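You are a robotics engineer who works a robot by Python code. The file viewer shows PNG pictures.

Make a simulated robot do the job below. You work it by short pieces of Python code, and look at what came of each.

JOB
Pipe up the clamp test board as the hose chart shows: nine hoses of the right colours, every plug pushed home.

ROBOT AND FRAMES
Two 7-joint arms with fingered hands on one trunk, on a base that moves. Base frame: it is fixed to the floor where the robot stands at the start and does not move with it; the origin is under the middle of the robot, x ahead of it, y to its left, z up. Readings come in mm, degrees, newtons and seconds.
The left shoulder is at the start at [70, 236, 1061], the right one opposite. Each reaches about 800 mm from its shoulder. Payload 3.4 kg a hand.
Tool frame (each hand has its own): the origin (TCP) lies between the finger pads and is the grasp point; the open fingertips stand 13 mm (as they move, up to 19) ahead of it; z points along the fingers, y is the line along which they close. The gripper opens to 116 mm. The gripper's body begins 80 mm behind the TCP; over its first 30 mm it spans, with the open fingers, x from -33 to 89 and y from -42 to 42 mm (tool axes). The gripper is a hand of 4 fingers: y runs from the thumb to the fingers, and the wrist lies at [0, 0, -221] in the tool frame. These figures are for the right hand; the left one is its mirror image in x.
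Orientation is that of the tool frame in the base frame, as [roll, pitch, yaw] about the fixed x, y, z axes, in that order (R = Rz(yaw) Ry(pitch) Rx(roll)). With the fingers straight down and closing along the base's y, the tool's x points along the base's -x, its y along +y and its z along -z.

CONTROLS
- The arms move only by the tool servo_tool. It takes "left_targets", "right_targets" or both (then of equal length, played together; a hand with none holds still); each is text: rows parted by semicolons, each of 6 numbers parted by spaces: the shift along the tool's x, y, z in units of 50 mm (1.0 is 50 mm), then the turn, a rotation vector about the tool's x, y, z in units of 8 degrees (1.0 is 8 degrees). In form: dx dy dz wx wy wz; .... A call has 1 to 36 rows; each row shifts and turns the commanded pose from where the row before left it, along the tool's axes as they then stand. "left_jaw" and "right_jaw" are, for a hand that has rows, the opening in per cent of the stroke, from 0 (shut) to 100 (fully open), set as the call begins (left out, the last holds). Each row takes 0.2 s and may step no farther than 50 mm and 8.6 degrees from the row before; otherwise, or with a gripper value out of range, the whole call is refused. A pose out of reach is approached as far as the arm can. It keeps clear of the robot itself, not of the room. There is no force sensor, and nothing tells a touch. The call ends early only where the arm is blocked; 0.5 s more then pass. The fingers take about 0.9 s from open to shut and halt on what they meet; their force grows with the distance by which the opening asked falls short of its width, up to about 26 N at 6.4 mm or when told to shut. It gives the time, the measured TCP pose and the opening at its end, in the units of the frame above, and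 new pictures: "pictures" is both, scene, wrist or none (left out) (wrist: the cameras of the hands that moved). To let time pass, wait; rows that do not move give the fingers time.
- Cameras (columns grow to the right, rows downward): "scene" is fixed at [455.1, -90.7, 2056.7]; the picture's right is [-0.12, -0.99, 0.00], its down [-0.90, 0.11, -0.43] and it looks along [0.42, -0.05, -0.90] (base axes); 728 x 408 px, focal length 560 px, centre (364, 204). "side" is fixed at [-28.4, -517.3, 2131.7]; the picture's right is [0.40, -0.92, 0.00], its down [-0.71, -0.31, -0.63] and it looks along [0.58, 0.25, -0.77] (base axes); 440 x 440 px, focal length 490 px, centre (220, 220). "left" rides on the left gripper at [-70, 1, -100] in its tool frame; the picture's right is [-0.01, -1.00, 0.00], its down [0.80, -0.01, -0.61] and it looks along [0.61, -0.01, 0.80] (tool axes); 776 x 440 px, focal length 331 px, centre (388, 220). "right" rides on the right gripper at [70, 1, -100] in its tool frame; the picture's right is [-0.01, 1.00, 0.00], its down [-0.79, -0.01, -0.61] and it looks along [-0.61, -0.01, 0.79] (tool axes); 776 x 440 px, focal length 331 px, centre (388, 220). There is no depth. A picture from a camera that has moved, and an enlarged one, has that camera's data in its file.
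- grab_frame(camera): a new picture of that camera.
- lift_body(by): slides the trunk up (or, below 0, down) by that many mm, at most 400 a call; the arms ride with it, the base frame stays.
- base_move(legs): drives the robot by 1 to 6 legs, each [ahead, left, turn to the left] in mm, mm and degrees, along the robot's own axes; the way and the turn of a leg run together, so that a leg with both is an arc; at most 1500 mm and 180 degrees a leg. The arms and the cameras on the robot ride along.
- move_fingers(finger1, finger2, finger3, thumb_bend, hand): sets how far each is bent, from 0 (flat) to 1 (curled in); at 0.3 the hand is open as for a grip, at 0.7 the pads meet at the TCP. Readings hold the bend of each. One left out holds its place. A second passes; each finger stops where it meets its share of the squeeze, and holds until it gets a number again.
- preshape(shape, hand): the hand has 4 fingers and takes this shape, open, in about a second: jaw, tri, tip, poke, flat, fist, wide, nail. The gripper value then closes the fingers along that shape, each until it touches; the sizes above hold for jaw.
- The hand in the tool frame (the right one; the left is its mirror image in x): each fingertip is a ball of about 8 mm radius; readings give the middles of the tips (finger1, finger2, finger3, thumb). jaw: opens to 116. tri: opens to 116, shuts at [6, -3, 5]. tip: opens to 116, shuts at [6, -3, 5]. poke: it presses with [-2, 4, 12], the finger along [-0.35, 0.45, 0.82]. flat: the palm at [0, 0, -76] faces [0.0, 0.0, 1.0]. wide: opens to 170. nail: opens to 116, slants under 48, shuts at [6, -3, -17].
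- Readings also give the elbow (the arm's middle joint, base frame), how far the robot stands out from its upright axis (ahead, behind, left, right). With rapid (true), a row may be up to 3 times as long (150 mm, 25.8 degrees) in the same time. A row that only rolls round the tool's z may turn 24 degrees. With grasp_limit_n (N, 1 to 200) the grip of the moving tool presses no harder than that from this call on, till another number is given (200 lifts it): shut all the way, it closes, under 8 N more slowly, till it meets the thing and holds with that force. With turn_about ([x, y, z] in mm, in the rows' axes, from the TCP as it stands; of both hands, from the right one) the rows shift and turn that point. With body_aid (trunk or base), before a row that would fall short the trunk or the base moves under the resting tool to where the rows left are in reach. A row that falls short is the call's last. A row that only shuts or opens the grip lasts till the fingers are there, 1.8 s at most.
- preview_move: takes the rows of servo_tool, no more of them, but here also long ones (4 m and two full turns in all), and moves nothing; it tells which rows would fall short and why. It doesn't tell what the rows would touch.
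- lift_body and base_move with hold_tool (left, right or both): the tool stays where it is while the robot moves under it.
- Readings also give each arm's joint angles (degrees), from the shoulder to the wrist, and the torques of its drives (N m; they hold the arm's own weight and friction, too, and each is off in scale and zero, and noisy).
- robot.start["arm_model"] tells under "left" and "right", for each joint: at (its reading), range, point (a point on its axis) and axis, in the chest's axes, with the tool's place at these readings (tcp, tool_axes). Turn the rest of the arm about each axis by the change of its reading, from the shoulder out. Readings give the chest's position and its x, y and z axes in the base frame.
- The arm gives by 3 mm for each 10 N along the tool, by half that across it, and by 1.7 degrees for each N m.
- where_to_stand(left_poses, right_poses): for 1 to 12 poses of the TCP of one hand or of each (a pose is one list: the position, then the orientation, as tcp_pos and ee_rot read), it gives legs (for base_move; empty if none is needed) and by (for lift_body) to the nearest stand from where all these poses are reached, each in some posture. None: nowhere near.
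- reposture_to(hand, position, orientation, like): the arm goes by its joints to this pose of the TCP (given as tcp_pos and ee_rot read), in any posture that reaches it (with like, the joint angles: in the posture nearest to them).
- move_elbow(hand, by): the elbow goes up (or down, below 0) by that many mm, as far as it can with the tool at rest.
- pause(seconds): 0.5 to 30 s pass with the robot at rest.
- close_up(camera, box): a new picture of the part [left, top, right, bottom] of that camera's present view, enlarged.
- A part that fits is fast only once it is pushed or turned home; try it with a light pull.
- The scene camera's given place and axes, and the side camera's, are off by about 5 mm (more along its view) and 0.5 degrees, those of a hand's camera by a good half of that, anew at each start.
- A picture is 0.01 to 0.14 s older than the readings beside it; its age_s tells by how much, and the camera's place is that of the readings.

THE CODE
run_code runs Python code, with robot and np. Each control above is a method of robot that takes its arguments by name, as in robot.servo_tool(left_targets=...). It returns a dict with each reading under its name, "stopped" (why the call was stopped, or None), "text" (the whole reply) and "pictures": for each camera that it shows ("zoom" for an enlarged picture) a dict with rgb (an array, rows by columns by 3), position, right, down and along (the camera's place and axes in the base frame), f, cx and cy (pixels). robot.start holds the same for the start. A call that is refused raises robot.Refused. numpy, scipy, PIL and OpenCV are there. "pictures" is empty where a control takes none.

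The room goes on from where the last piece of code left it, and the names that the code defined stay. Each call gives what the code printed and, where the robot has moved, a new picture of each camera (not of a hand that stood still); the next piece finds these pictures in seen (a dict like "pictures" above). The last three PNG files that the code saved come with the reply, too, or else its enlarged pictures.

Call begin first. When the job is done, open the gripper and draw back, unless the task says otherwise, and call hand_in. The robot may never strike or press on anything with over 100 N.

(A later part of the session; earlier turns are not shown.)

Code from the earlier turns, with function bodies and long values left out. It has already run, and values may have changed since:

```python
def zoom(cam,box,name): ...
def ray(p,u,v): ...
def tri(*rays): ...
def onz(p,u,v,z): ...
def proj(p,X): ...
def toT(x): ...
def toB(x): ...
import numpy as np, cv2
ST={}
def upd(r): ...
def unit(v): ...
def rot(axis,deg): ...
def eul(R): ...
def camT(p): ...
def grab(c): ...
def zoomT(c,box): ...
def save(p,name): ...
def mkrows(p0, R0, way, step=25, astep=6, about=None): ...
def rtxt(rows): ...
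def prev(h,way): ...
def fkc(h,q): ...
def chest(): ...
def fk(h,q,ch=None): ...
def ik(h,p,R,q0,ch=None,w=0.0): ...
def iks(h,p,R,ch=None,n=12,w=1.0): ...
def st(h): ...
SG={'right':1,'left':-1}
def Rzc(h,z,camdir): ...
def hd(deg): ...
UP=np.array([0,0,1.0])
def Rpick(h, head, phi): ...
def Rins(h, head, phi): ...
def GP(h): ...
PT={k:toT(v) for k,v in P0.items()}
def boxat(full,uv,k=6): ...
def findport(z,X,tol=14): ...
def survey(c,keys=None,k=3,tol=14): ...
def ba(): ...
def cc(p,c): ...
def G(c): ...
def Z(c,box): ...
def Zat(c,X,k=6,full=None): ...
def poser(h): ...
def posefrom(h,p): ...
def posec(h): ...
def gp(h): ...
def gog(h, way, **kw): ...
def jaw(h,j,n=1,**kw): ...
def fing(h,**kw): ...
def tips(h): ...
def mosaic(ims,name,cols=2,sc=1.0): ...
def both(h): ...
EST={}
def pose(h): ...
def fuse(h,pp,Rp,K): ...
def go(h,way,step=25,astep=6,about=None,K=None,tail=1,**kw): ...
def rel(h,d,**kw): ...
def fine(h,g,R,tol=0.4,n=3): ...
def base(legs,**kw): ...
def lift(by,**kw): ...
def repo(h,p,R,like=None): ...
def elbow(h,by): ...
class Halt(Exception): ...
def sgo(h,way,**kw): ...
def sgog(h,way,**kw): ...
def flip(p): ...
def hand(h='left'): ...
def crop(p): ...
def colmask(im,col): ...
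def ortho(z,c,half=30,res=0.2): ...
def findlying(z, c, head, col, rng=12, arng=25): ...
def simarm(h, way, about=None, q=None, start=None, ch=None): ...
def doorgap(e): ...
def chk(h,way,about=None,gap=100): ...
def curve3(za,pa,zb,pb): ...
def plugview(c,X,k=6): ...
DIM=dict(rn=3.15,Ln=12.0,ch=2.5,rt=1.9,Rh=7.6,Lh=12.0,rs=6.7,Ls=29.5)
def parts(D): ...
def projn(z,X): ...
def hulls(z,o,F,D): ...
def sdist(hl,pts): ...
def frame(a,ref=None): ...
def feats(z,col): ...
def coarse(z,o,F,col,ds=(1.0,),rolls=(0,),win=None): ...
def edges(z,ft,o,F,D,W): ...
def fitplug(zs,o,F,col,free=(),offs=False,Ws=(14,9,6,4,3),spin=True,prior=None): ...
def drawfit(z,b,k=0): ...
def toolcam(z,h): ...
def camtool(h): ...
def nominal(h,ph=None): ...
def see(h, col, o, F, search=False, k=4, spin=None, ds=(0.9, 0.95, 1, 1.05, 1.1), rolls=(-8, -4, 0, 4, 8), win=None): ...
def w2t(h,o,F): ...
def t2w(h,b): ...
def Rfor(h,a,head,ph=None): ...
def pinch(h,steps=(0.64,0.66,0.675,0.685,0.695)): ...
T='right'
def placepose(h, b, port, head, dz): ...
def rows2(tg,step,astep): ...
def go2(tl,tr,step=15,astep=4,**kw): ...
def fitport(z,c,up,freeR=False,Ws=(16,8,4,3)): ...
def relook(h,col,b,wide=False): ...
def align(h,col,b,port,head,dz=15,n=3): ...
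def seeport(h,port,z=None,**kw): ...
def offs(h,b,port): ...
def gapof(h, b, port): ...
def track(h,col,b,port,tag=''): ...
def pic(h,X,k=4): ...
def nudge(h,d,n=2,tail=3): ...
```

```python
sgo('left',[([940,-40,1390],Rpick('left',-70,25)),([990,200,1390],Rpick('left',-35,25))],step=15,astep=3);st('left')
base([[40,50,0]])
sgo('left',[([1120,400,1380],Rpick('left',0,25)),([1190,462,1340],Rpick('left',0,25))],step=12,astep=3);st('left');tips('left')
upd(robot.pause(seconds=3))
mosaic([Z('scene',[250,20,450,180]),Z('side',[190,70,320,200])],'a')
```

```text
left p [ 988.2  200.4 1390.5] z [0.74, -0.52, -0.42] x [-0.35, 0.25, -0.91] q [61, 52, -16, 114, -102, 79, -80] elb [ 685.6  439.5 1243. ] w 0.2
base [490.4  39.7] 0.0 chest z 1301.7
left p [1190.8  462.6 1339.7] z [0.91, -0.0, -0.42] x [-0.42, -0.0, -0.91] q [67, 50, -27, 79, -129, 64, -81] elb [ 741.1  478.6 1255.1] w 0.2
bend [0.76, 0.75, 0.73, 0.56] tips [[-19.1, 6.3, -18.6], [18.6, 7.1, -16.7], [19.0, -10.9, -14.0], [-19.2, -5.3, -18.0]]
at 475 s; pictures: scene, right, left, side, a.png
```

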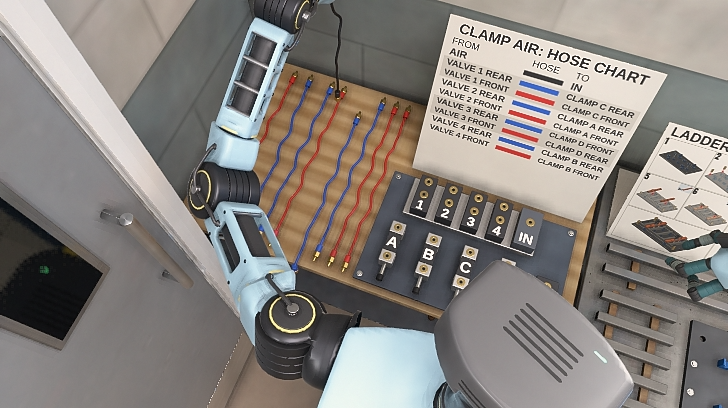

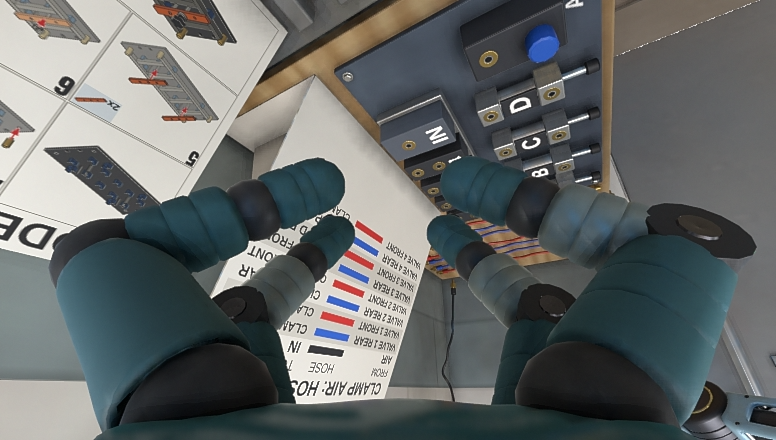

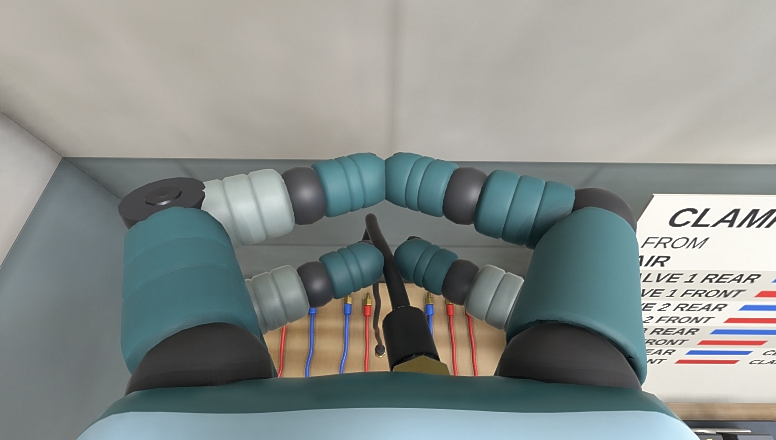

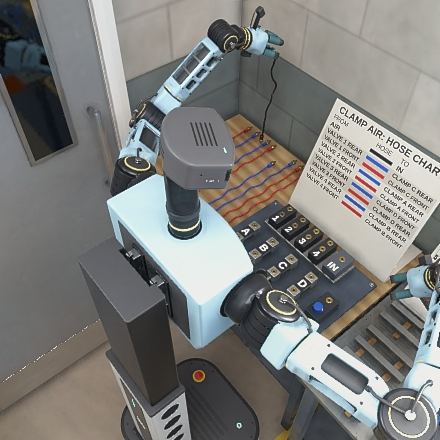

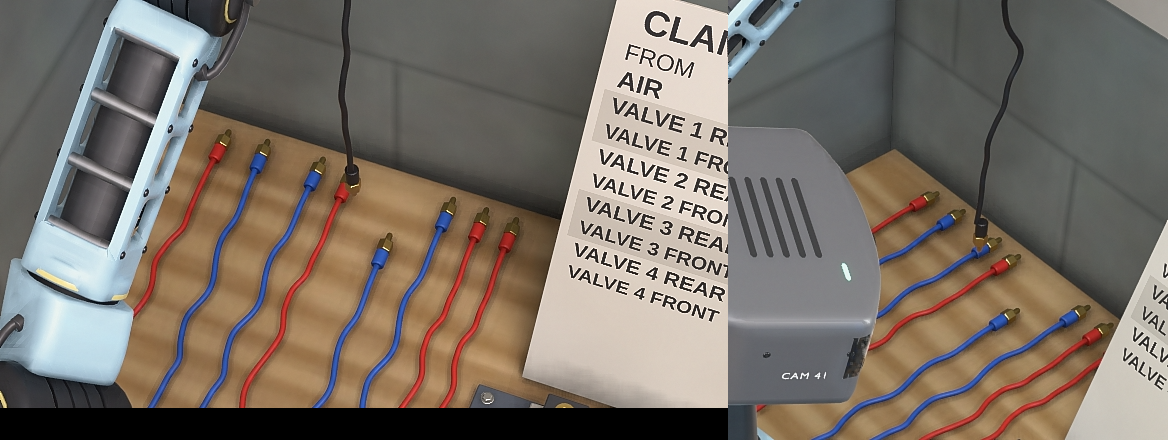

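```python
za=Z('scene',[250,20,450,180]);zb=Z('side',[190,70,320,200])
X,e=tri(ray(za,352,186),ray(zb,252,240));print(X,e)
pl,Rl=pose('left');d=np.array([1255,459,872])-X;d[0]=min(d[0],35)
p0=pl+d;print(p0)
way=[(p0,Rl),(p0+[-40,0,-25],Rl),(p0+[-90,0,-70],Rl),(p0+[-150,0,-140],Rpick('left',0,35))]
sgo('left',way,step=10,astep=3);st('left')
```

```text
[1183.5  456.3  967.1] [5.550885050452407, 5.550885050452953]
[1225.8  465.3 1244.6]
Traceback (most recent call last):
  File "code71", line 7, in <module>
    sgo('left',way,step=10,astep=3);st('left')
    ~~~^^^^^^^^^^^^^^^^^^^^^^^^^^^^
Halt: elbow near door: [ 614.6  538.3 1226. ]
at 480 s; pictures: scene, side, 1052_zoom.png, 1053_zoom.png
```

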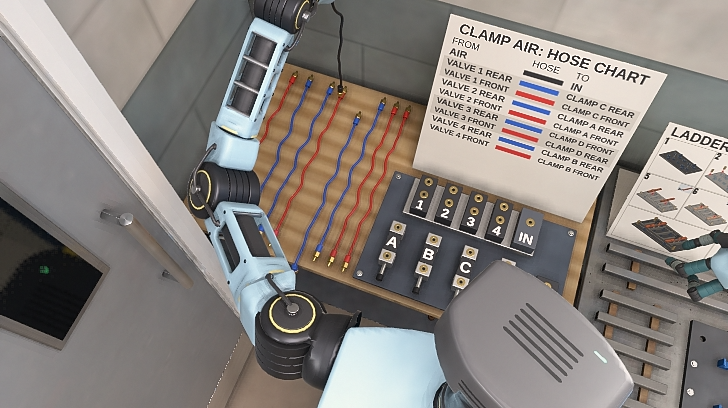

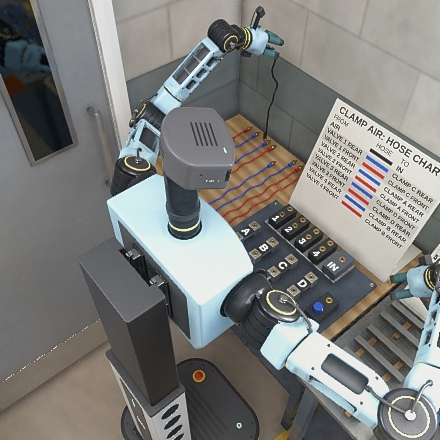

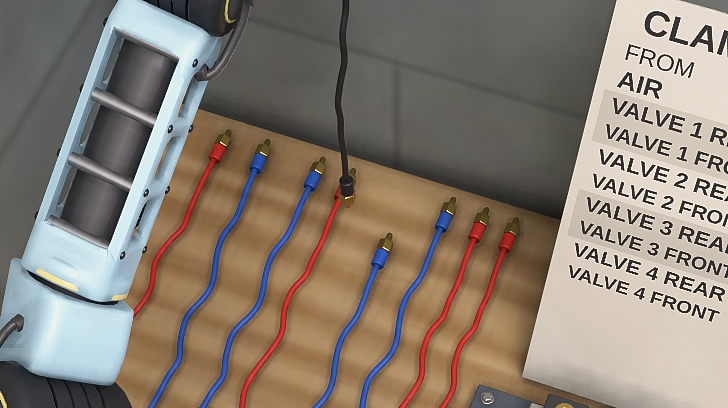

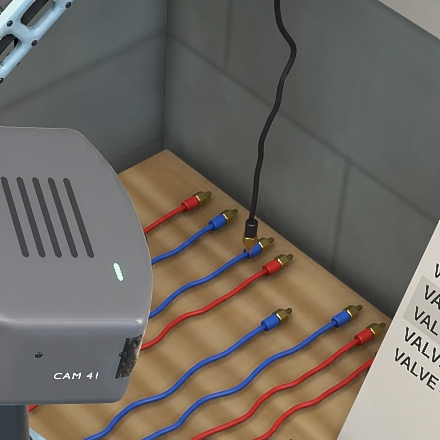

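```python
sgo(T,[([900,-300,1300],Rins(T,40,45))],step=30);st(T)
upd(robot.pause(seconds=8))
sgo('left',[([1225,460,1245],Rl),([1215,460,1222],Rl)],step=8)
for du,dz,ph in [(-45,-25,25),(-55,-45,30),(-60,-60,35),(-60,-70,40)]:
    base([[du,0,0]]);p,R=pose('left');sgo('left',[([p[0],458,p[2]+dz],Rpick('left',0,ph))],step=12);st('left')
```

```text
right p [ 901.  -301.1 1300.5] z [0.54, 0.45, -0.71] x [-0.54, -0.46, -0.71] q [72, 110, -46, 120, -52, 68, 66] elb [ 500.  -458.  1343.3] w 28.3
base [447.9  39.7] 0.1 chest z 1302.8
left p [1171.7  458.4 1195.8] z [0.91, -0.0, -0.42] x [-0.42, -0.0, -0.91] q [50, 49, -28, 78, -133, 46, -79] elb [ 676.8  478.  1201.1] w 0.2
base [394.1  39.8] 0.1 chest z 1300.6
left p [1115.3  458.  1150.7] z [0.87, 0.0, -0.5] x [-0.5, 0.0, -0.87] q [49, 48, -30, 75, -133, 46, -79] elb [ 624.   471.7 1192.4] w 0.2
base [333.3  44.4] 0.2 chest z 1301.7
left p [1055.5  458.3 1090.7] z [0.82, -0.0, -0.57] x [-0.57, 0.0, -0.82] q [48, 45, -33, 68, -131, 45, -83] elb [ 566.7  461.4 1181.8] w 0.2
base [268.6  38.7] 0.1 chest z 1301.9
left p [ 997.7  457.5 1021.3] z [0.77, 0.0, -0.64] x [-0.64, -0.0, -0.77] q [48, 41, -36, 58, -130, 41, -87] elb [ 519.5  443.5 1174.8] w 0.2
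at 522 s; pictures: scene, right, left, side
```

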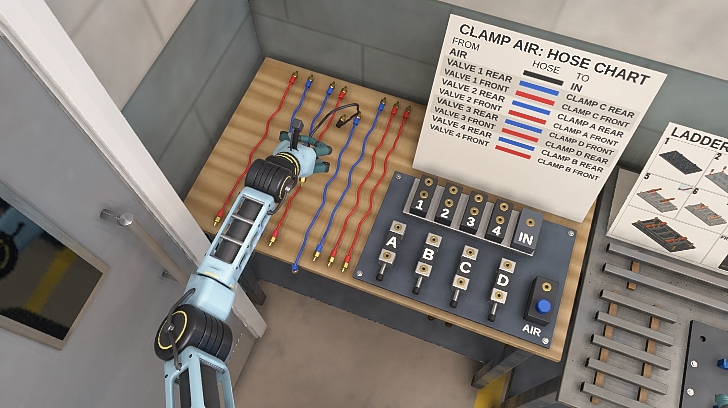

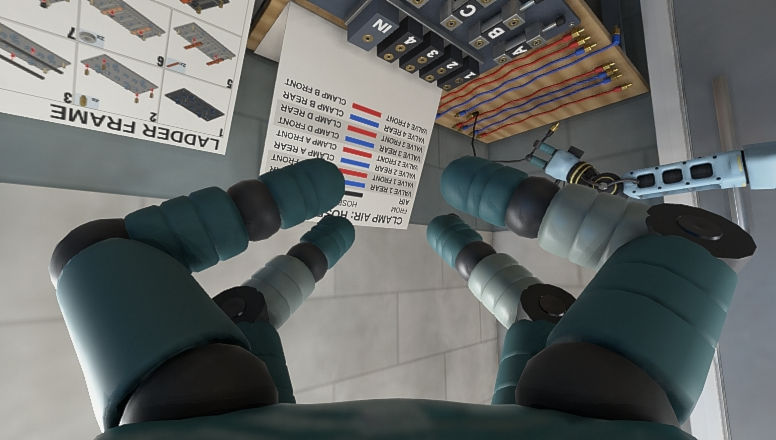

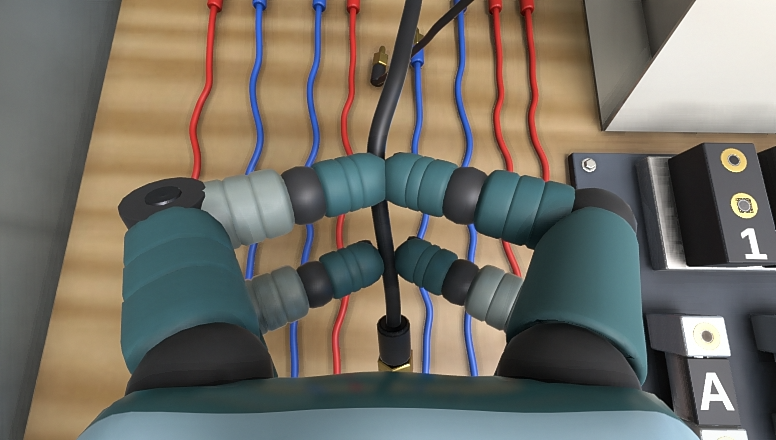

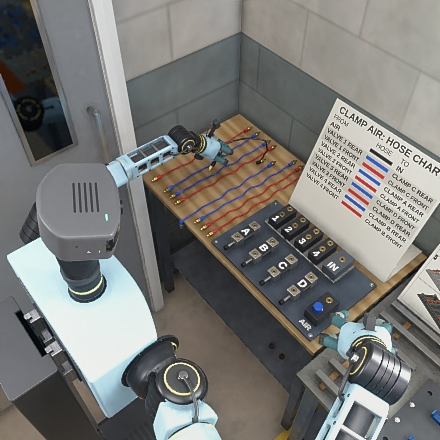

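```python
sgo('left',[([930,458,980],Rpick('left',0,50)),([860,458,930],Rpick('left',0,62)),([822,458,895],Rpick('left',0,75))],step=12);st('left')
a=Z('scene',[260,60,440,290]);save(a,'a')
```

```text
left p [820.4 457.7 894.6] z [0.26, -0.0, -0.97] x [-0.97, 0.0, -0.26] q [35, 53, -42, 74, -122, 67, -79] elb [ 466.4  485.2 1168.9] w 0.2
at 527 s; pictures: scene, left, side, a.png
```

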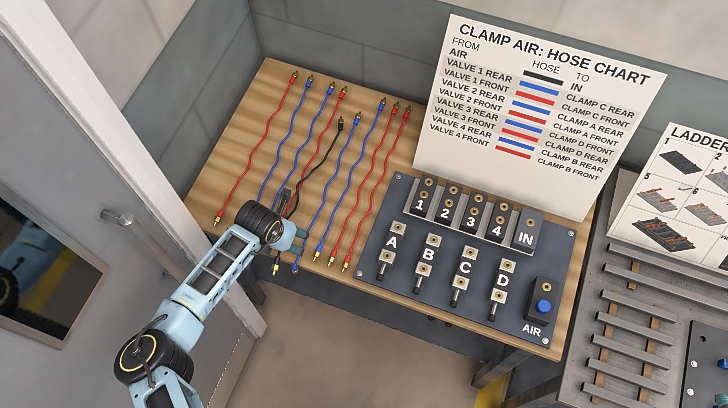

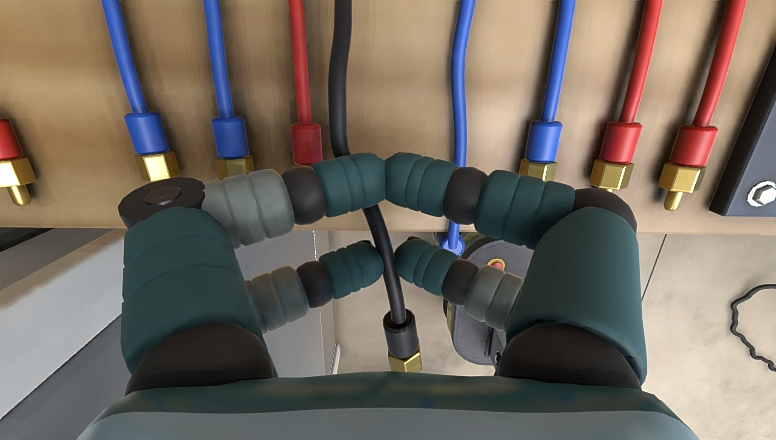

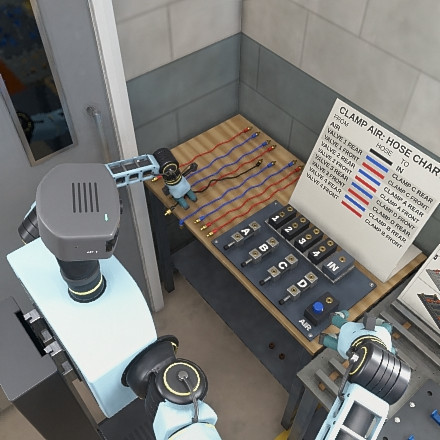

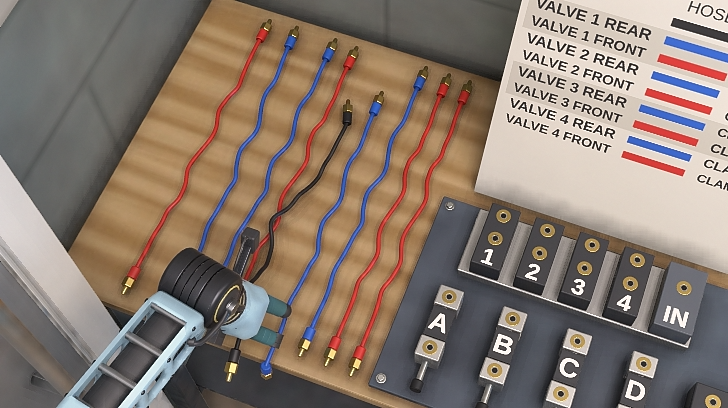

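```python
sgo('left',[([850,452,880],Rpick('left',0,75)),([895,448,866],Rpick('left',0,76))],step=8);st('left')
jaw('left',22);tips('left')
sgo('left',[([893,448,900],Rpick('left',0,76)),([900,380,1000],Rpick('left',0,60))],step=12);st('left')
a=Z('scene',[260,60,440,290]);save(a,'a')
```

```text
left p [895.8 448.5 866.3] z [0.24, -0.0, -0.97] x [-0.97, -0.0, -0.24] q [54, 30, -46, 32, -124, 62, -96] elb [ 552.1  398.8 1172.4] w 0.2
bend [0.66, 0.65, 0.65, 0.48] tips [[-19.5, 21.3, -17.8], [19.0, 20.7, -16.9], [18.9, -21.5, -17.6], [-18.4, -20.7, -17.4]]
left p [899.5 379.8 999.5] z [0.5, 0.0, -0.87] x [-0.87, 0.0, -0.5] q [43, 47, -40, 84, -133, 69, -68] elb [ 493.8  464.9 1172.8] w 25.8
at 534 s; pictures: scene, left, side, a.png
```

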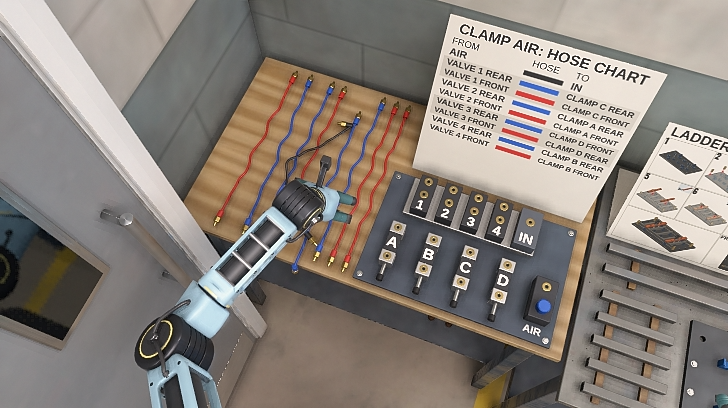

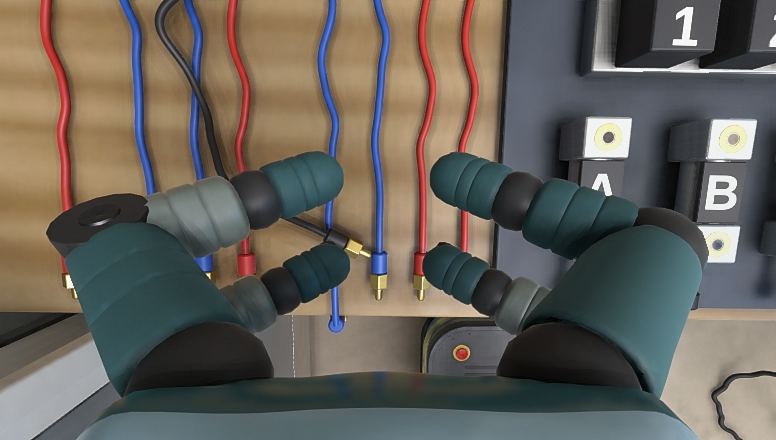

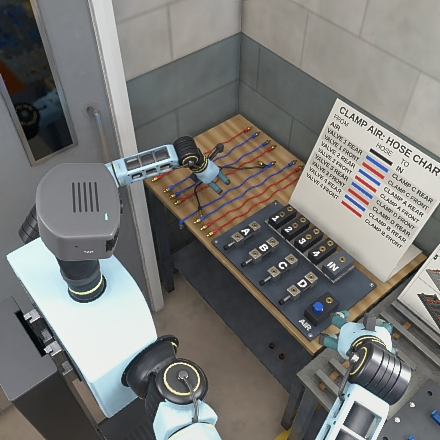

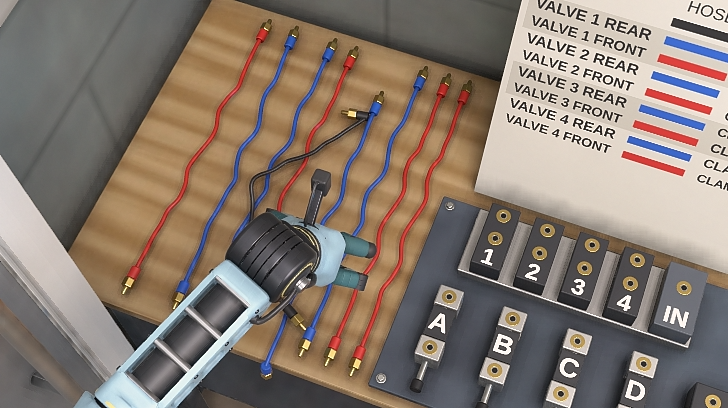

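```python
lib18=r'''
ZT=852.0
def Rgive(head,tilt=0,pitch=0):
    # hose along heading (camera on that side); tilt leans the wrist to the left; pitch raises the camera side
    return rot(hd(head),-tilt)@Rpick('left',head,90-pitch)
def hoseline(z,c,head,col,half=45,wid=14):
    im,U,V=ortho(z,np.array([c[0],c[1],ZT+3]),60,0.4);m=colmask(im,col);a=hd(head);n=np.cross(UP,a)
    al=(U-c[0])*a[0]+(V-c[1])*a[1];la=(U-c[0])*n[0]+(V-c[1])*n[1];pts=[]
    for s in np.arange(-half,half+1,3.):
        k=m&(np.abs(al-s)<1)&(np.abs(la)<wid)
        if 45<k.sum()<110 and np.ptp(la[k])<9: pts.append((s,la[k].mean()))
    return np.array(pts),im
def findhose(c,head,col):
    z=G('left');z=Zat('left',np.array([c[0],c[1],ZT+3]),1.6,z);pts,im=hoseline(z,c,head,col);a=hd(head);n=np.cross(UP,a)
    l0,l1=[np.interp(s,pts[:,0],pts[:,1]) for s in(-19,19)];p=np.array([c[0],c[1],ZT+3])+n*(l0+l1)/2;hh=head+np.degrees(np.arctan2(l1-l0,38));im=im.copy()
    for s in(-19,19):
        X=p+hd(hh)*s;cv2.circle(im,(int((c[1]+60-X[1])/.4),int((c[0]+60-X[0])/.4)),4,(0,255,0),1)
    return p,hh,len(pts),im
def bpos():
    x=ST['robot x, y, heading'];return np.r_[toT([x[0],x[1],0])[:2],x[2]+27.5]
def baseto(u,v,th=None,**kw):
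    b=bpos();th=b[2] if th is None else th;d=rot(UP,-b[2])@np.array([u-b[0],v-b[1],0]);legs=[]
    if np.hypot(*d[:2])>3: legs.append([d[0],d[1],0])
    if abs(th-b[2])>1: legs.append([0,0,th-b[2]])
    if legs: base(legs,**kw)
def chestto(z,**kw):
    d=z-ST['chest position'][2]
    if abs(d)>4: lift(d,**kw)
'''
open('lib18.py','w').write(lib18);exec(lib18)
print(np.round(Rgive(0,35)[:,2],2))
baseto(420,0);chestto(1240);st('left');st(T)
jaw('left',15,grasp_limit_n=10)
sgo('left',[([990,385,920],Rgive(0,0,25))]);st('left')
p,hh,n,im=findhose([986,385],0,'blue');print(p,hh,n);save(im,'a')
```

```text
[ 0.  -0.6 -0.8]
base [421.8   3.6] 0.0 chest z 1302.7
left p [1051.4  341.9  938.3] z [0.5, 0.0, -0.87] x [-0.87, -0.0, -0.5] q [43, 47, -40, 84, -133, 69, -68] elb [ 647.1  425.9 1110.5] w 25.8
right p [ 834.  -339.9 1237. ] z [0.54, 0.46, -0.71] x [-0.54, -0.45, -0.71] q [72, 110, -45, 120, -52, 68, 66] elb [ 433.9 -496.  1282.6] w 28.3
left p [990.5 384.4 919.3] z [0.42, -0.0, -0.91] x [-0.91, -0.0, -0.42] q [34, 59, -37, 92, -124, 68, -68] elb [ 601.1  465.4 1124.4] w 16.1
[986.  383.1 855. ] -6.1470347521620265 31
at 540 s; pictures: scene, right, left, side, a.png
```

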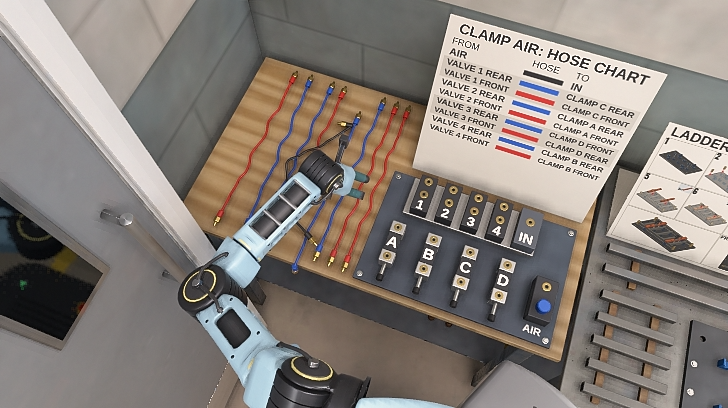

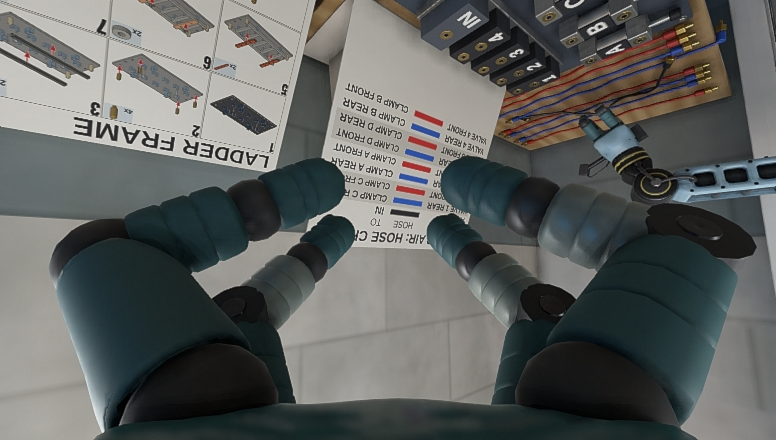

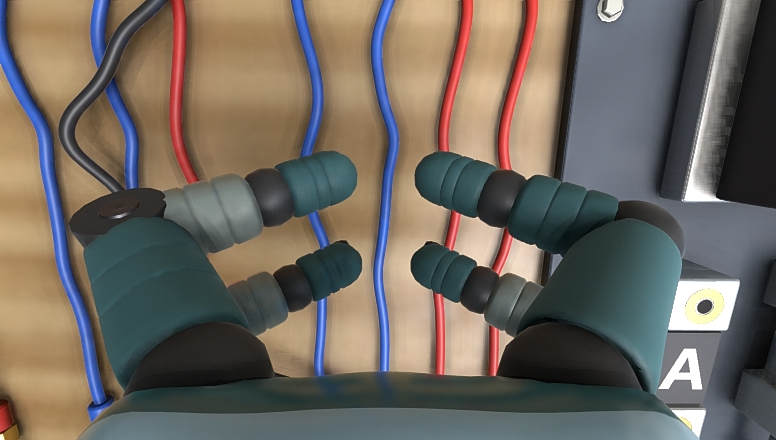

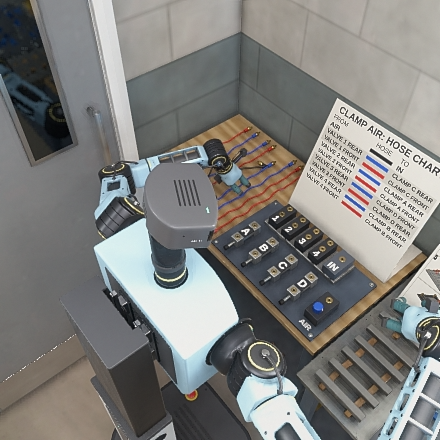

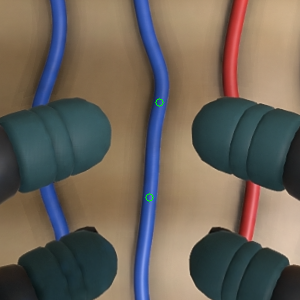

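```python
lib19=r'''
def chartu(z): return 1108+(z-852)*0.36
def freeat(p):
    if -260<p[1]<340 and p[2]<1320 and p[0]>chartu(p[2])-75: return False
    if p[1]<-190 and p[0]>chartu(p[2])-110 and p[2]<1250: return False
    if p[0]>640 and p[2]<(1000 if p[1]<340 else 900): return False
    return p[1]<(560 if p[0]<830 else 660) and p[0]<1260
def ride(db,dz,hold):
    for h in('left','right'):
        if hold in(h,'both'): continue
        p=poser(h)[0];b=bpos();c=np.array([b[0],b[1],0]);q=c+np.r_[db[:2],dz]+rot(UP,db[2])@(p-c)
        if not freeat(q): raise Halt('%s hand would ride to %s'%(h,q))
def baseto(u,v,th=None,hold_tool=None):
    b=bpos();th=b[2] if th is None else th;d=rot(UP,-b[2])@np.array([u-b[0],v-b[1],0]);legs=[];ride(np.array([u,v,th])-b,0,hold_tool)
    if np.hypot(*d[:2])>3: legs.append([d[0],d[1],0])
    if abs(th-b[2])>1: legs.append([0,0,th-b[2]])
    if legs: base(legs,**({'hold_tool':hold_tool} if hold_tool else {}))
def chestto(z,hold_tool=None):
    d=z-ST['chest position'][2]
    if d<0: ride(np.zeros(3),d,hold_tool)
    if abs(d)>4: lift(d,**({'hold_tool':hold_tool} if hold_tool else {}))
def takehose(p,hh,tilt=0,dz=0):
    h='left';R=Rgive(hh,tilt);t=np.array([p[0],p[1],ZT+dz])+R[:,2]*8.5
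    sgo(h,[(t+[0,0,25],R)],step=15);go(h,[(t+[0,0,10],R)],step=8);i0=G(h)
    go(h,[(t,R)],step=4,K=0,tail=2);print('down e',ST['e'])
    jaw(h,0,grasp_limit_n=8);print(ST['left_fingertips']);i1=Z(h,[290,130,490,320])
    rel(h,[0,0,32],step=8,K=1);print(ST['left_fingertips']);i2=Z(h,[290,130,490,320])
    return [i1['rgb'][:,150:626],i2['rgb'][:,150:626]]
'''
open('lib19.py','w').write(lib19);exec(lib19)
ims=takehose(p,hh);mosaic(ims,'a');st('left')
```

```text
down e [ 0.4 -0.5 -0.9]
[[-19.4, 8.2, -16.5], [18.9, 6.9, -15.1], [18.9, -7.5, -14.4], [-17.8, -5.4, -15.5]]
[[-19.4, 8.2, -16.5], [18.6, 6.7, -15.9], [19.1, -7.8, -16.2], [-19.0, -4.3, -16.3]]
left p [986.9 382.4 875.6] z [0.0, -0.01, -1.0] x [-0.99, 0.11, -0.0] q [52, 41, -47, 60, -121, 88, -88] elb [ 676.1  400.8 1118.9] w 0.1
at 548 s; pictures: scene, left, side, a.png
```

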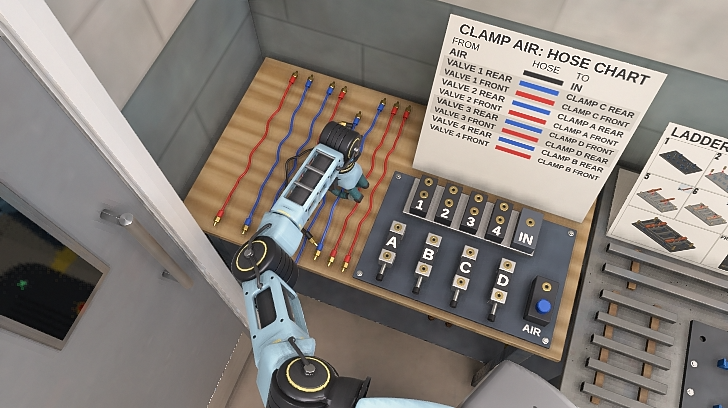

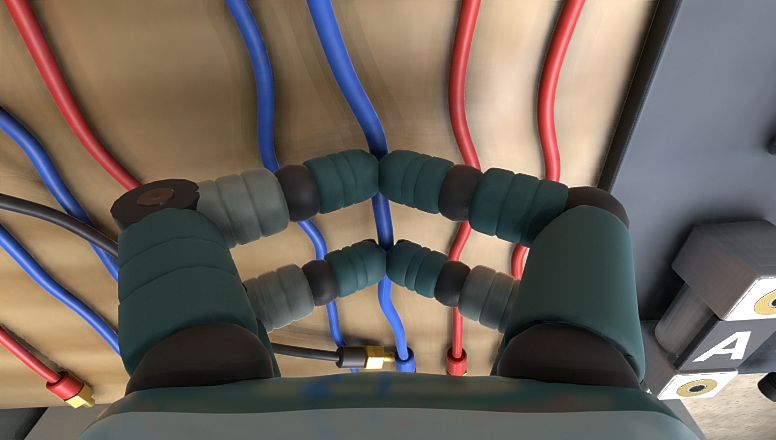

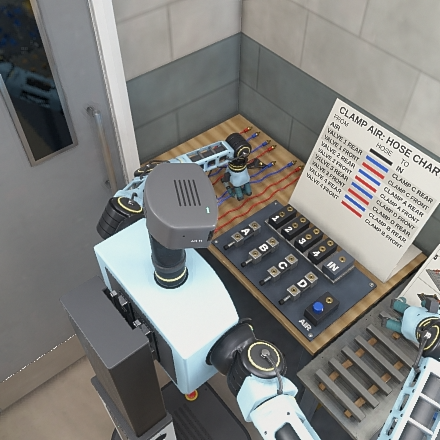

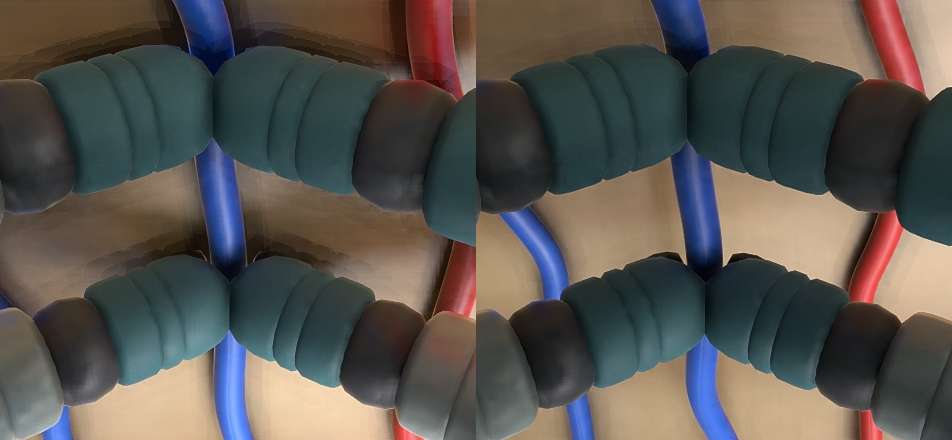

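```python
R=pose('left')[1]
sgo('left',[([990,380,960],R)],step=10);i1=Z('left',[290,130,490,320])
sgo('left',[([1000,375,1060],Rgive(-10,10))],step=10);i2=Z('left',[290,130,490,320])
sgo('left',[([1010,365,1200],Rgive(-10,25))],step=10);i3=Z('left',[290,130,490,320]);tips('left');st('left')
mosaic([i['rgb'][:,150:626] for i in(i1,i2,i3)],'a',3,0.7)
```

```text
Traceback (most recent call last):
  File "code77", line 5, in <module>
    sgo('left',[([1010,365,1200],Rgive(-10,25))],step=10);i3=Z('left',[290,130,490,320]);tips('left');st('left')
    ~~~^^^^^^^^^^^^^^^^^^^^^^^^^^^^^^^^^^^^^^^^^^^^^^^^^^
Halt: left hand would fall short: row 3 (row 3: joint 6 at its end (1 is at the shoulder); short by 29.0 mm and 3.0 degrees; the last pose is in reach with the trunk moved by 100.0 mm; with body_aid the robot looks for a place from which the rows are in reach) of 3
at 554 s; pictures: scene, left, side, 1127_zoom.png, 1131_zoom.png
```

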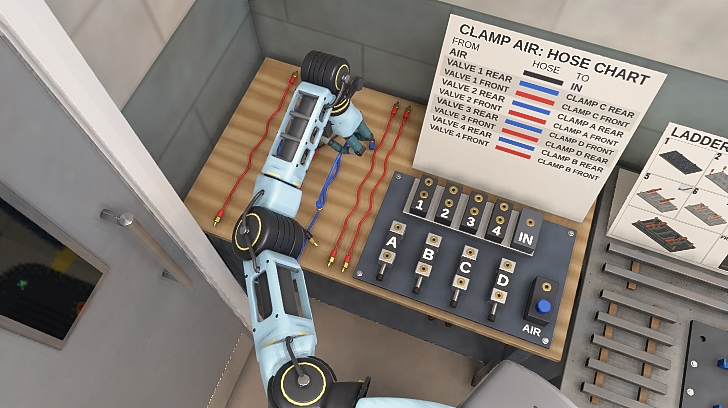

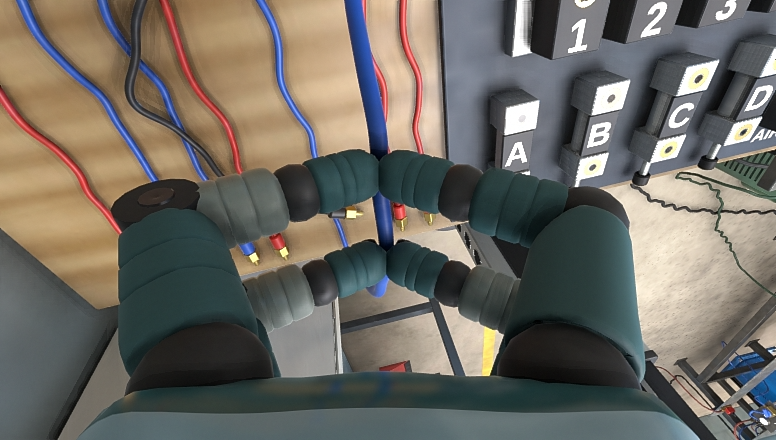

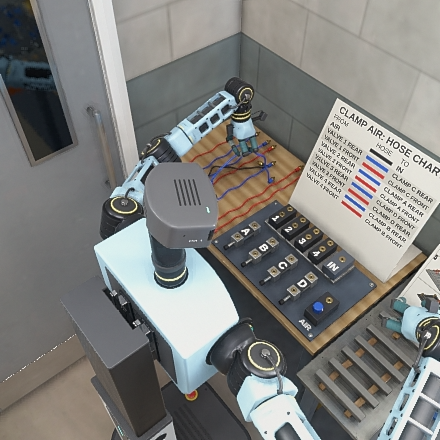

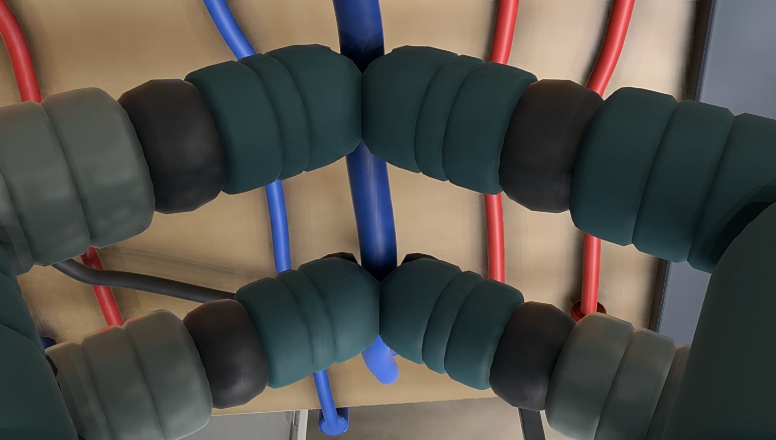

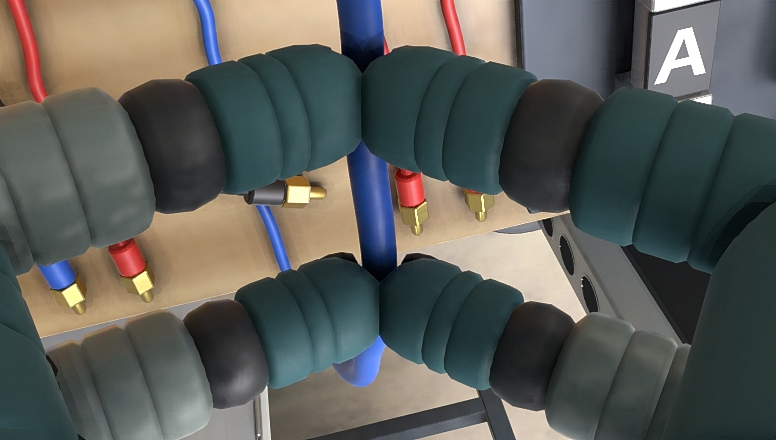

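```python
chestto(1330);elbow('left',90);st('left')
sgo('left',[([960,300,1250],Rgive(-15,30))],step=10,astep=3);st('left')
baseto(465,70,10,hold_tool='left');st('left');st(T)
sgo('left',[([950,200,1255],Rgive(-15,35))],step=8,astep=3);st('left')
PH=24;HEAD=60
sgog(T,[([900,-80,1130],Rins(T,HEAD,30)),([975,80,1025],Rins(T,HEAD,PH))],step=25);st(T)
```

```text
left p [1000.4  374.8 1148.3] z [-0.03, -0.17, -0.99] x [-0.99, 0.17, 0.0] q [102, 46, -106, 55, -69, 90, -93] elb [ 698.9  419.7 1365.5] w 0.1
left p [ 959.1  298.6 1250.5] z [-0.13, -0.49, -0.86] x [-0.97, 0.26, 0.0] q [108, 49, -99, 59, -52, 101, -90] elb [ 687.1  429.3 1386.9] w 0.1
base [467.5  67.7] 10.3 chest z 1331.5
left p [ 959.2  299.  1250.5] z [-0.13, -0.48, -0.87] x [-0.97, 0.25, -0.0] q [106, 36, -95, 68, -50, 94, -80] elb [ 696.1  489.3 1394.5] w 0.1
right p [ 931.6 -197.  1326.6] z [0.45, 0.54, -0.71] x [-0.45, -0.54, -0.71] q [72, 110, -46, 121, -52, 68, 66] elb [ 558.8 -421.1 1376. ] w 28.3
left p [ 950.3  200.  1256.4] z [-0.15, -0.55, -0.82] x [-0.97, 0.26, -0.0] q [104, 30, -92, 74, -47, 86, -70] elb [ 712.8  467.1 1388. ] w 0.1
right p [ 966.4   64.1 1020.1] z [0.2, 0.35, -0.92] x [-0.46, -0.79, -0.4] q [54, 45, -68, 110, -119, 71, 100] elb [ 783.3 -287.5 1215. ] w 28.3
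at 578 s; pictures: scene, right, left, side
```

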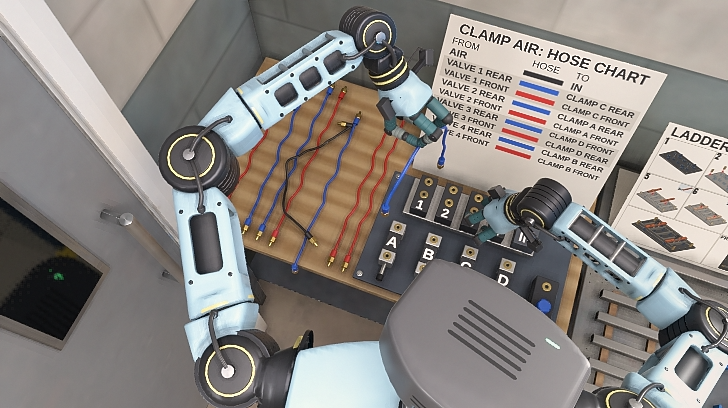

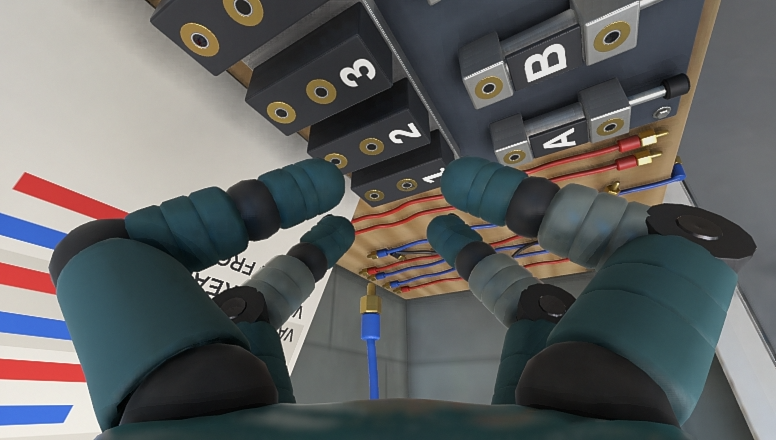

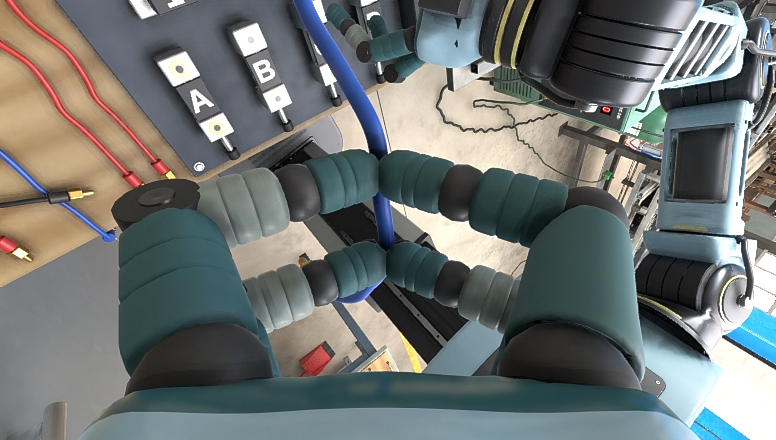

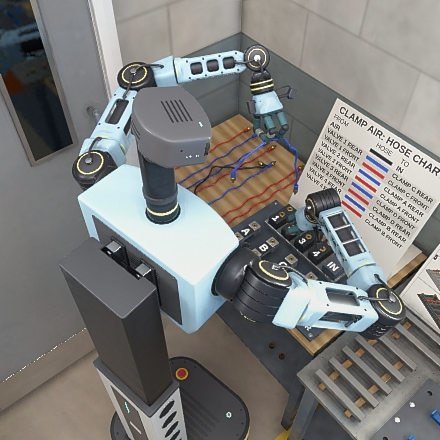

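```python
lib20=r'''
def hunt(h,col,X,axis=(0,0,-1),k=2,win=260):
    ST['nonip']=False;o,F=w2t(h,np.array(X,float),frame(axis));ct=camtool(h)
    z=toolcam(zoomT(h,boxat(ct,proj(ct,o-F[:,2]*9),k)),h)
    sc,o,F=coarse(z,o,F,col,ds=(0.7,0.78,0.86,0.93,1,1.08,1.17,1.27),rolls=(-18,-12,-6,0,6,12,18),win=win)
    return see(h,col,o,F,search=True,ds=(0.94,0.97,1,1.03,1.06),rolls=(-4,0,4))
def settle(h,col,b,tol=0.7,n=8):
    for i in range(n):
        os_=[]
        for dt in(0.5,0.5,0.7):
            upd(robot.pause(seconds=dt));b=see(h,col,b['o'],b['F'],search=True,ds=(0.97,1,1.03),rolls=(0,),spin=False);os_.append(b['o'])
        amp=np.linalg.norm(np.ptp(os_,axis=0))
        if amp<tol: break
        upd(robot.pause(seconds=min(15,3+2*amp)))
    print('  settled amp %.1f after %d'%(amp,i),b['txt']);return b
def approach(h,col,b,head,s=38.5):
    o,F=t2w(h,b);R=Rfor(h,F[:,2],head);back=-(R@np.array([-SG[h]*np.cos(np.radians(PH)),0,np.sin(np.radians(PH))]))
    sgog(h,[(o-F[:,2]*(s-8)+back*35,R)],step=15)
    b=see(h,col,*w2t(h,o,F),search=True,ds=(0.97,1,1.03),rolls=(-3,0,3),spin=False);b=settle(h,col,b,1.2);o,F=t2w(h,b);R=Rfor(h,F[:,2],head)
    gog(h,[(o-F[:,2]*s+back*18,R),(o-F[:,2]*s,R)],step=6,K=0,tail=2)
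    b=see(h,col,*w2t(h,o,F),search=True,ds=(0.97,1,1.03),rolls=(0,),spin=False);b=settle(h,col,b,0.8)
    for i in range(2):
        d=b['o']-b['a']*s-GP(h)
        if np.linalg.norm(d)<0.8: break
        nudge(h,pose(h)[1]@d,1);b=see(h,col,b['o']-d,b['F'],search=True,ds=(1,),rolls=(0,),spin=False,win=40);print('  ',b['txt'])
    return b
'''
open('lib20.py','w').write(lib20);exec(lib20)
COL='blue'
b=hunt(T,COL,[1030,170,1020]);print(b['txt'],t2w(T,b)[0]);p1=b['pic']
b=settle(T,COL,b,2.5)
b=approach(T,COL,b,HEAD)
mosaic([p1,b['pic']],'a')
```

```text
s -1.1 n -119.4 y -13.9 phi 26.9 yaw 0.2 fit 194/210 sc 0.83 [1047.6  177.4 1017.5]
  settled amp 0.2 after 0 s -1.0 n -119.8 y -13.8 phi 26.8 yaw 0.2 fit 191/211 sc 0.83
  err right [-1.6 -2.3 -1.3] 0.5
  settled amp 0.4 after 0 s 31.8 n -37.3 y 0.8 phi 20.8 yaw -0.0 fit 154/257 sc 0.78
  settled amp 0.4 after 0 s 38.0 n 0.1 y -0.6 phi 23.6 yaw -0.2 fit 231/299 sc 0.79
   s 38.6 n -0.5 y 0.3 phi 23.8 yaw -0.2 fit 209/297 sc 0.76
at 589 s; pictures: scene, right, side, a.png
```

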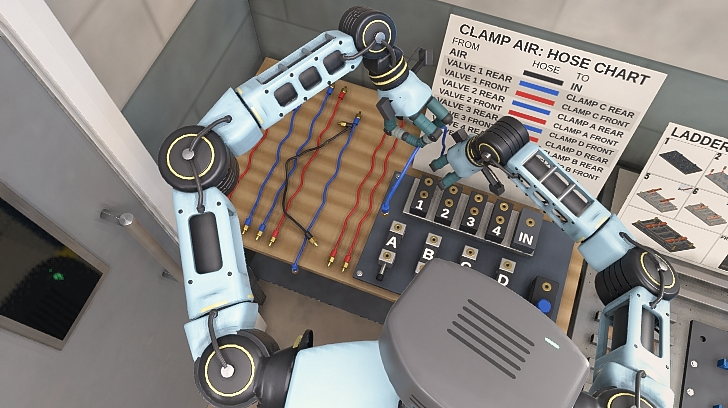

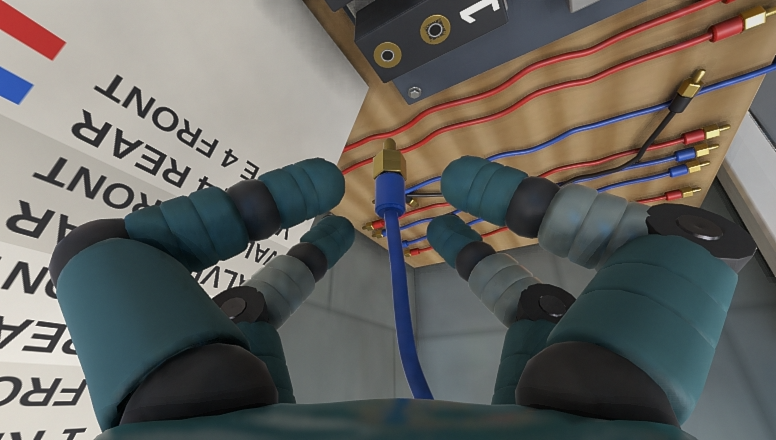

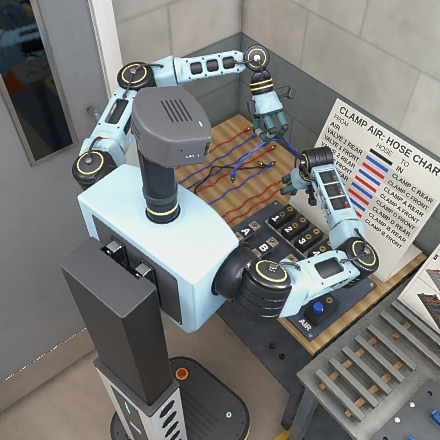

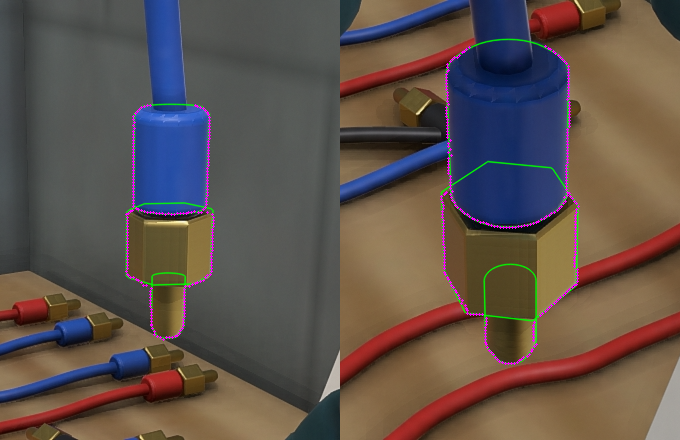

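```python
lib21=r'''
def hosepinch(h,col,b):
    pinch(h,(0.66,0.685,0.705));upd(robot.pause(seconds=1.5))
    b=relook(h,col,b);print('  pinched',b['txt'],[t[1:] for t in ST[h+'_fingertips'][1:3]]);return b
def carry(h,b,port,head,dz,extra=(0,0,-8),Rl=None,**kw):
    p,R=placepose(h,b,port,head,dz);d=p+R@b['o']-t2w(h,b)[0];pl,R0=pose('left')
    go2((pl+d+extra,R0 if Rl is None else Rl),(p,R),**kw)
def hover(h,col,b,port,dz=15,n=4):
    # slide only (the plug hangs plumb by its own weight); turn only for a lasting tilt
    for i in range(n):
        b=relook(h,col,b);sh,tp,a,q,c=offs(h,b,port);print('  ',b['txt'],'| tip',tp,'axis',np.round(a[:2],3).tolist(),q)
        if np.hypot(*tp[:2])<0.45 and abs(tp[2]-dz+DIM['Ln'])<1.5: break
        nudge(h,[-tp[0],-tp[1],dz-DIM['Ln']-tp[2]],max(1,int(abs(dz-DIM['Ln']-tp[2])/4)))
    return b
'''
open('lib21.py','w').write(lib21);exec(lib21)
PORT='1R'
b=hosepinch(T,COL,b);p1=b['pic']
carry(T,b,PORT,HEAD,24,step=8);st(T);st('left')
b=hover(T,COL,b,PORT)
mosaic([p1,b['pic'],pic(T,PT[PORT]+[0,0,28],2.5)],'a',3)
```

```text
tips [[-19.0, 9.9, 4.9], [-19.0, -10.0, 5.6]]
  pinched s 39.0 n -0.8 y -0.9 phi 23.7 yaw -0.2 fit 227/294 sc 0.72 [[9.9, 4.9], [-10.0, 5.6]]
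right p [1050.3  181.9  970.8] z [0.2, 0.35, -0.91] x [-0.46, -0.79, -0.41] q [60, 13, -71, 66, -120, 64, 88] elb [ 815.7 -142.9 1205.3] w 28.3
left p [ 962.2  219.4 1163.6] z [-0.15, -0.55, -0.82] x [-0.97, 0.26, -0.0] q [96, 32, -96, 74, -51, 79, -77] elb [ 715.4  475.8 1354.5] w 0.1
   s 39.5 n -1.3 y 0.8 phi 23.9 yaw 1.8 fit 225/290 sc 0.77 | tip [-2.6  2.3 12.4] axis [-0.031, 0.018] 120
   s 39.7 n -2.1 y -1.0 phi 24.2 yaw 0.4 fit 230/293 sc 0.74 | tip [ 3.1 -0.8  4.5] axis [-0.011, 0.003] 104
   s 39.8 n -2.1 y -0.6 phi 23.9 yaw -0.7 fit 240/294 sc 0.74 | tip [ 0.7 -0.3  3.2] axis [0.006, -0.004] 106
   s 39.6 n -1.8 y -0.2 phi 24.1 yaw -0.6 fit 241/293 sc 0.76 | tip [-0.4 -0.4  4.6] axis [0.005, -0.005] 106
at 605 s; pictures: scene, right, left, side, a.png
```

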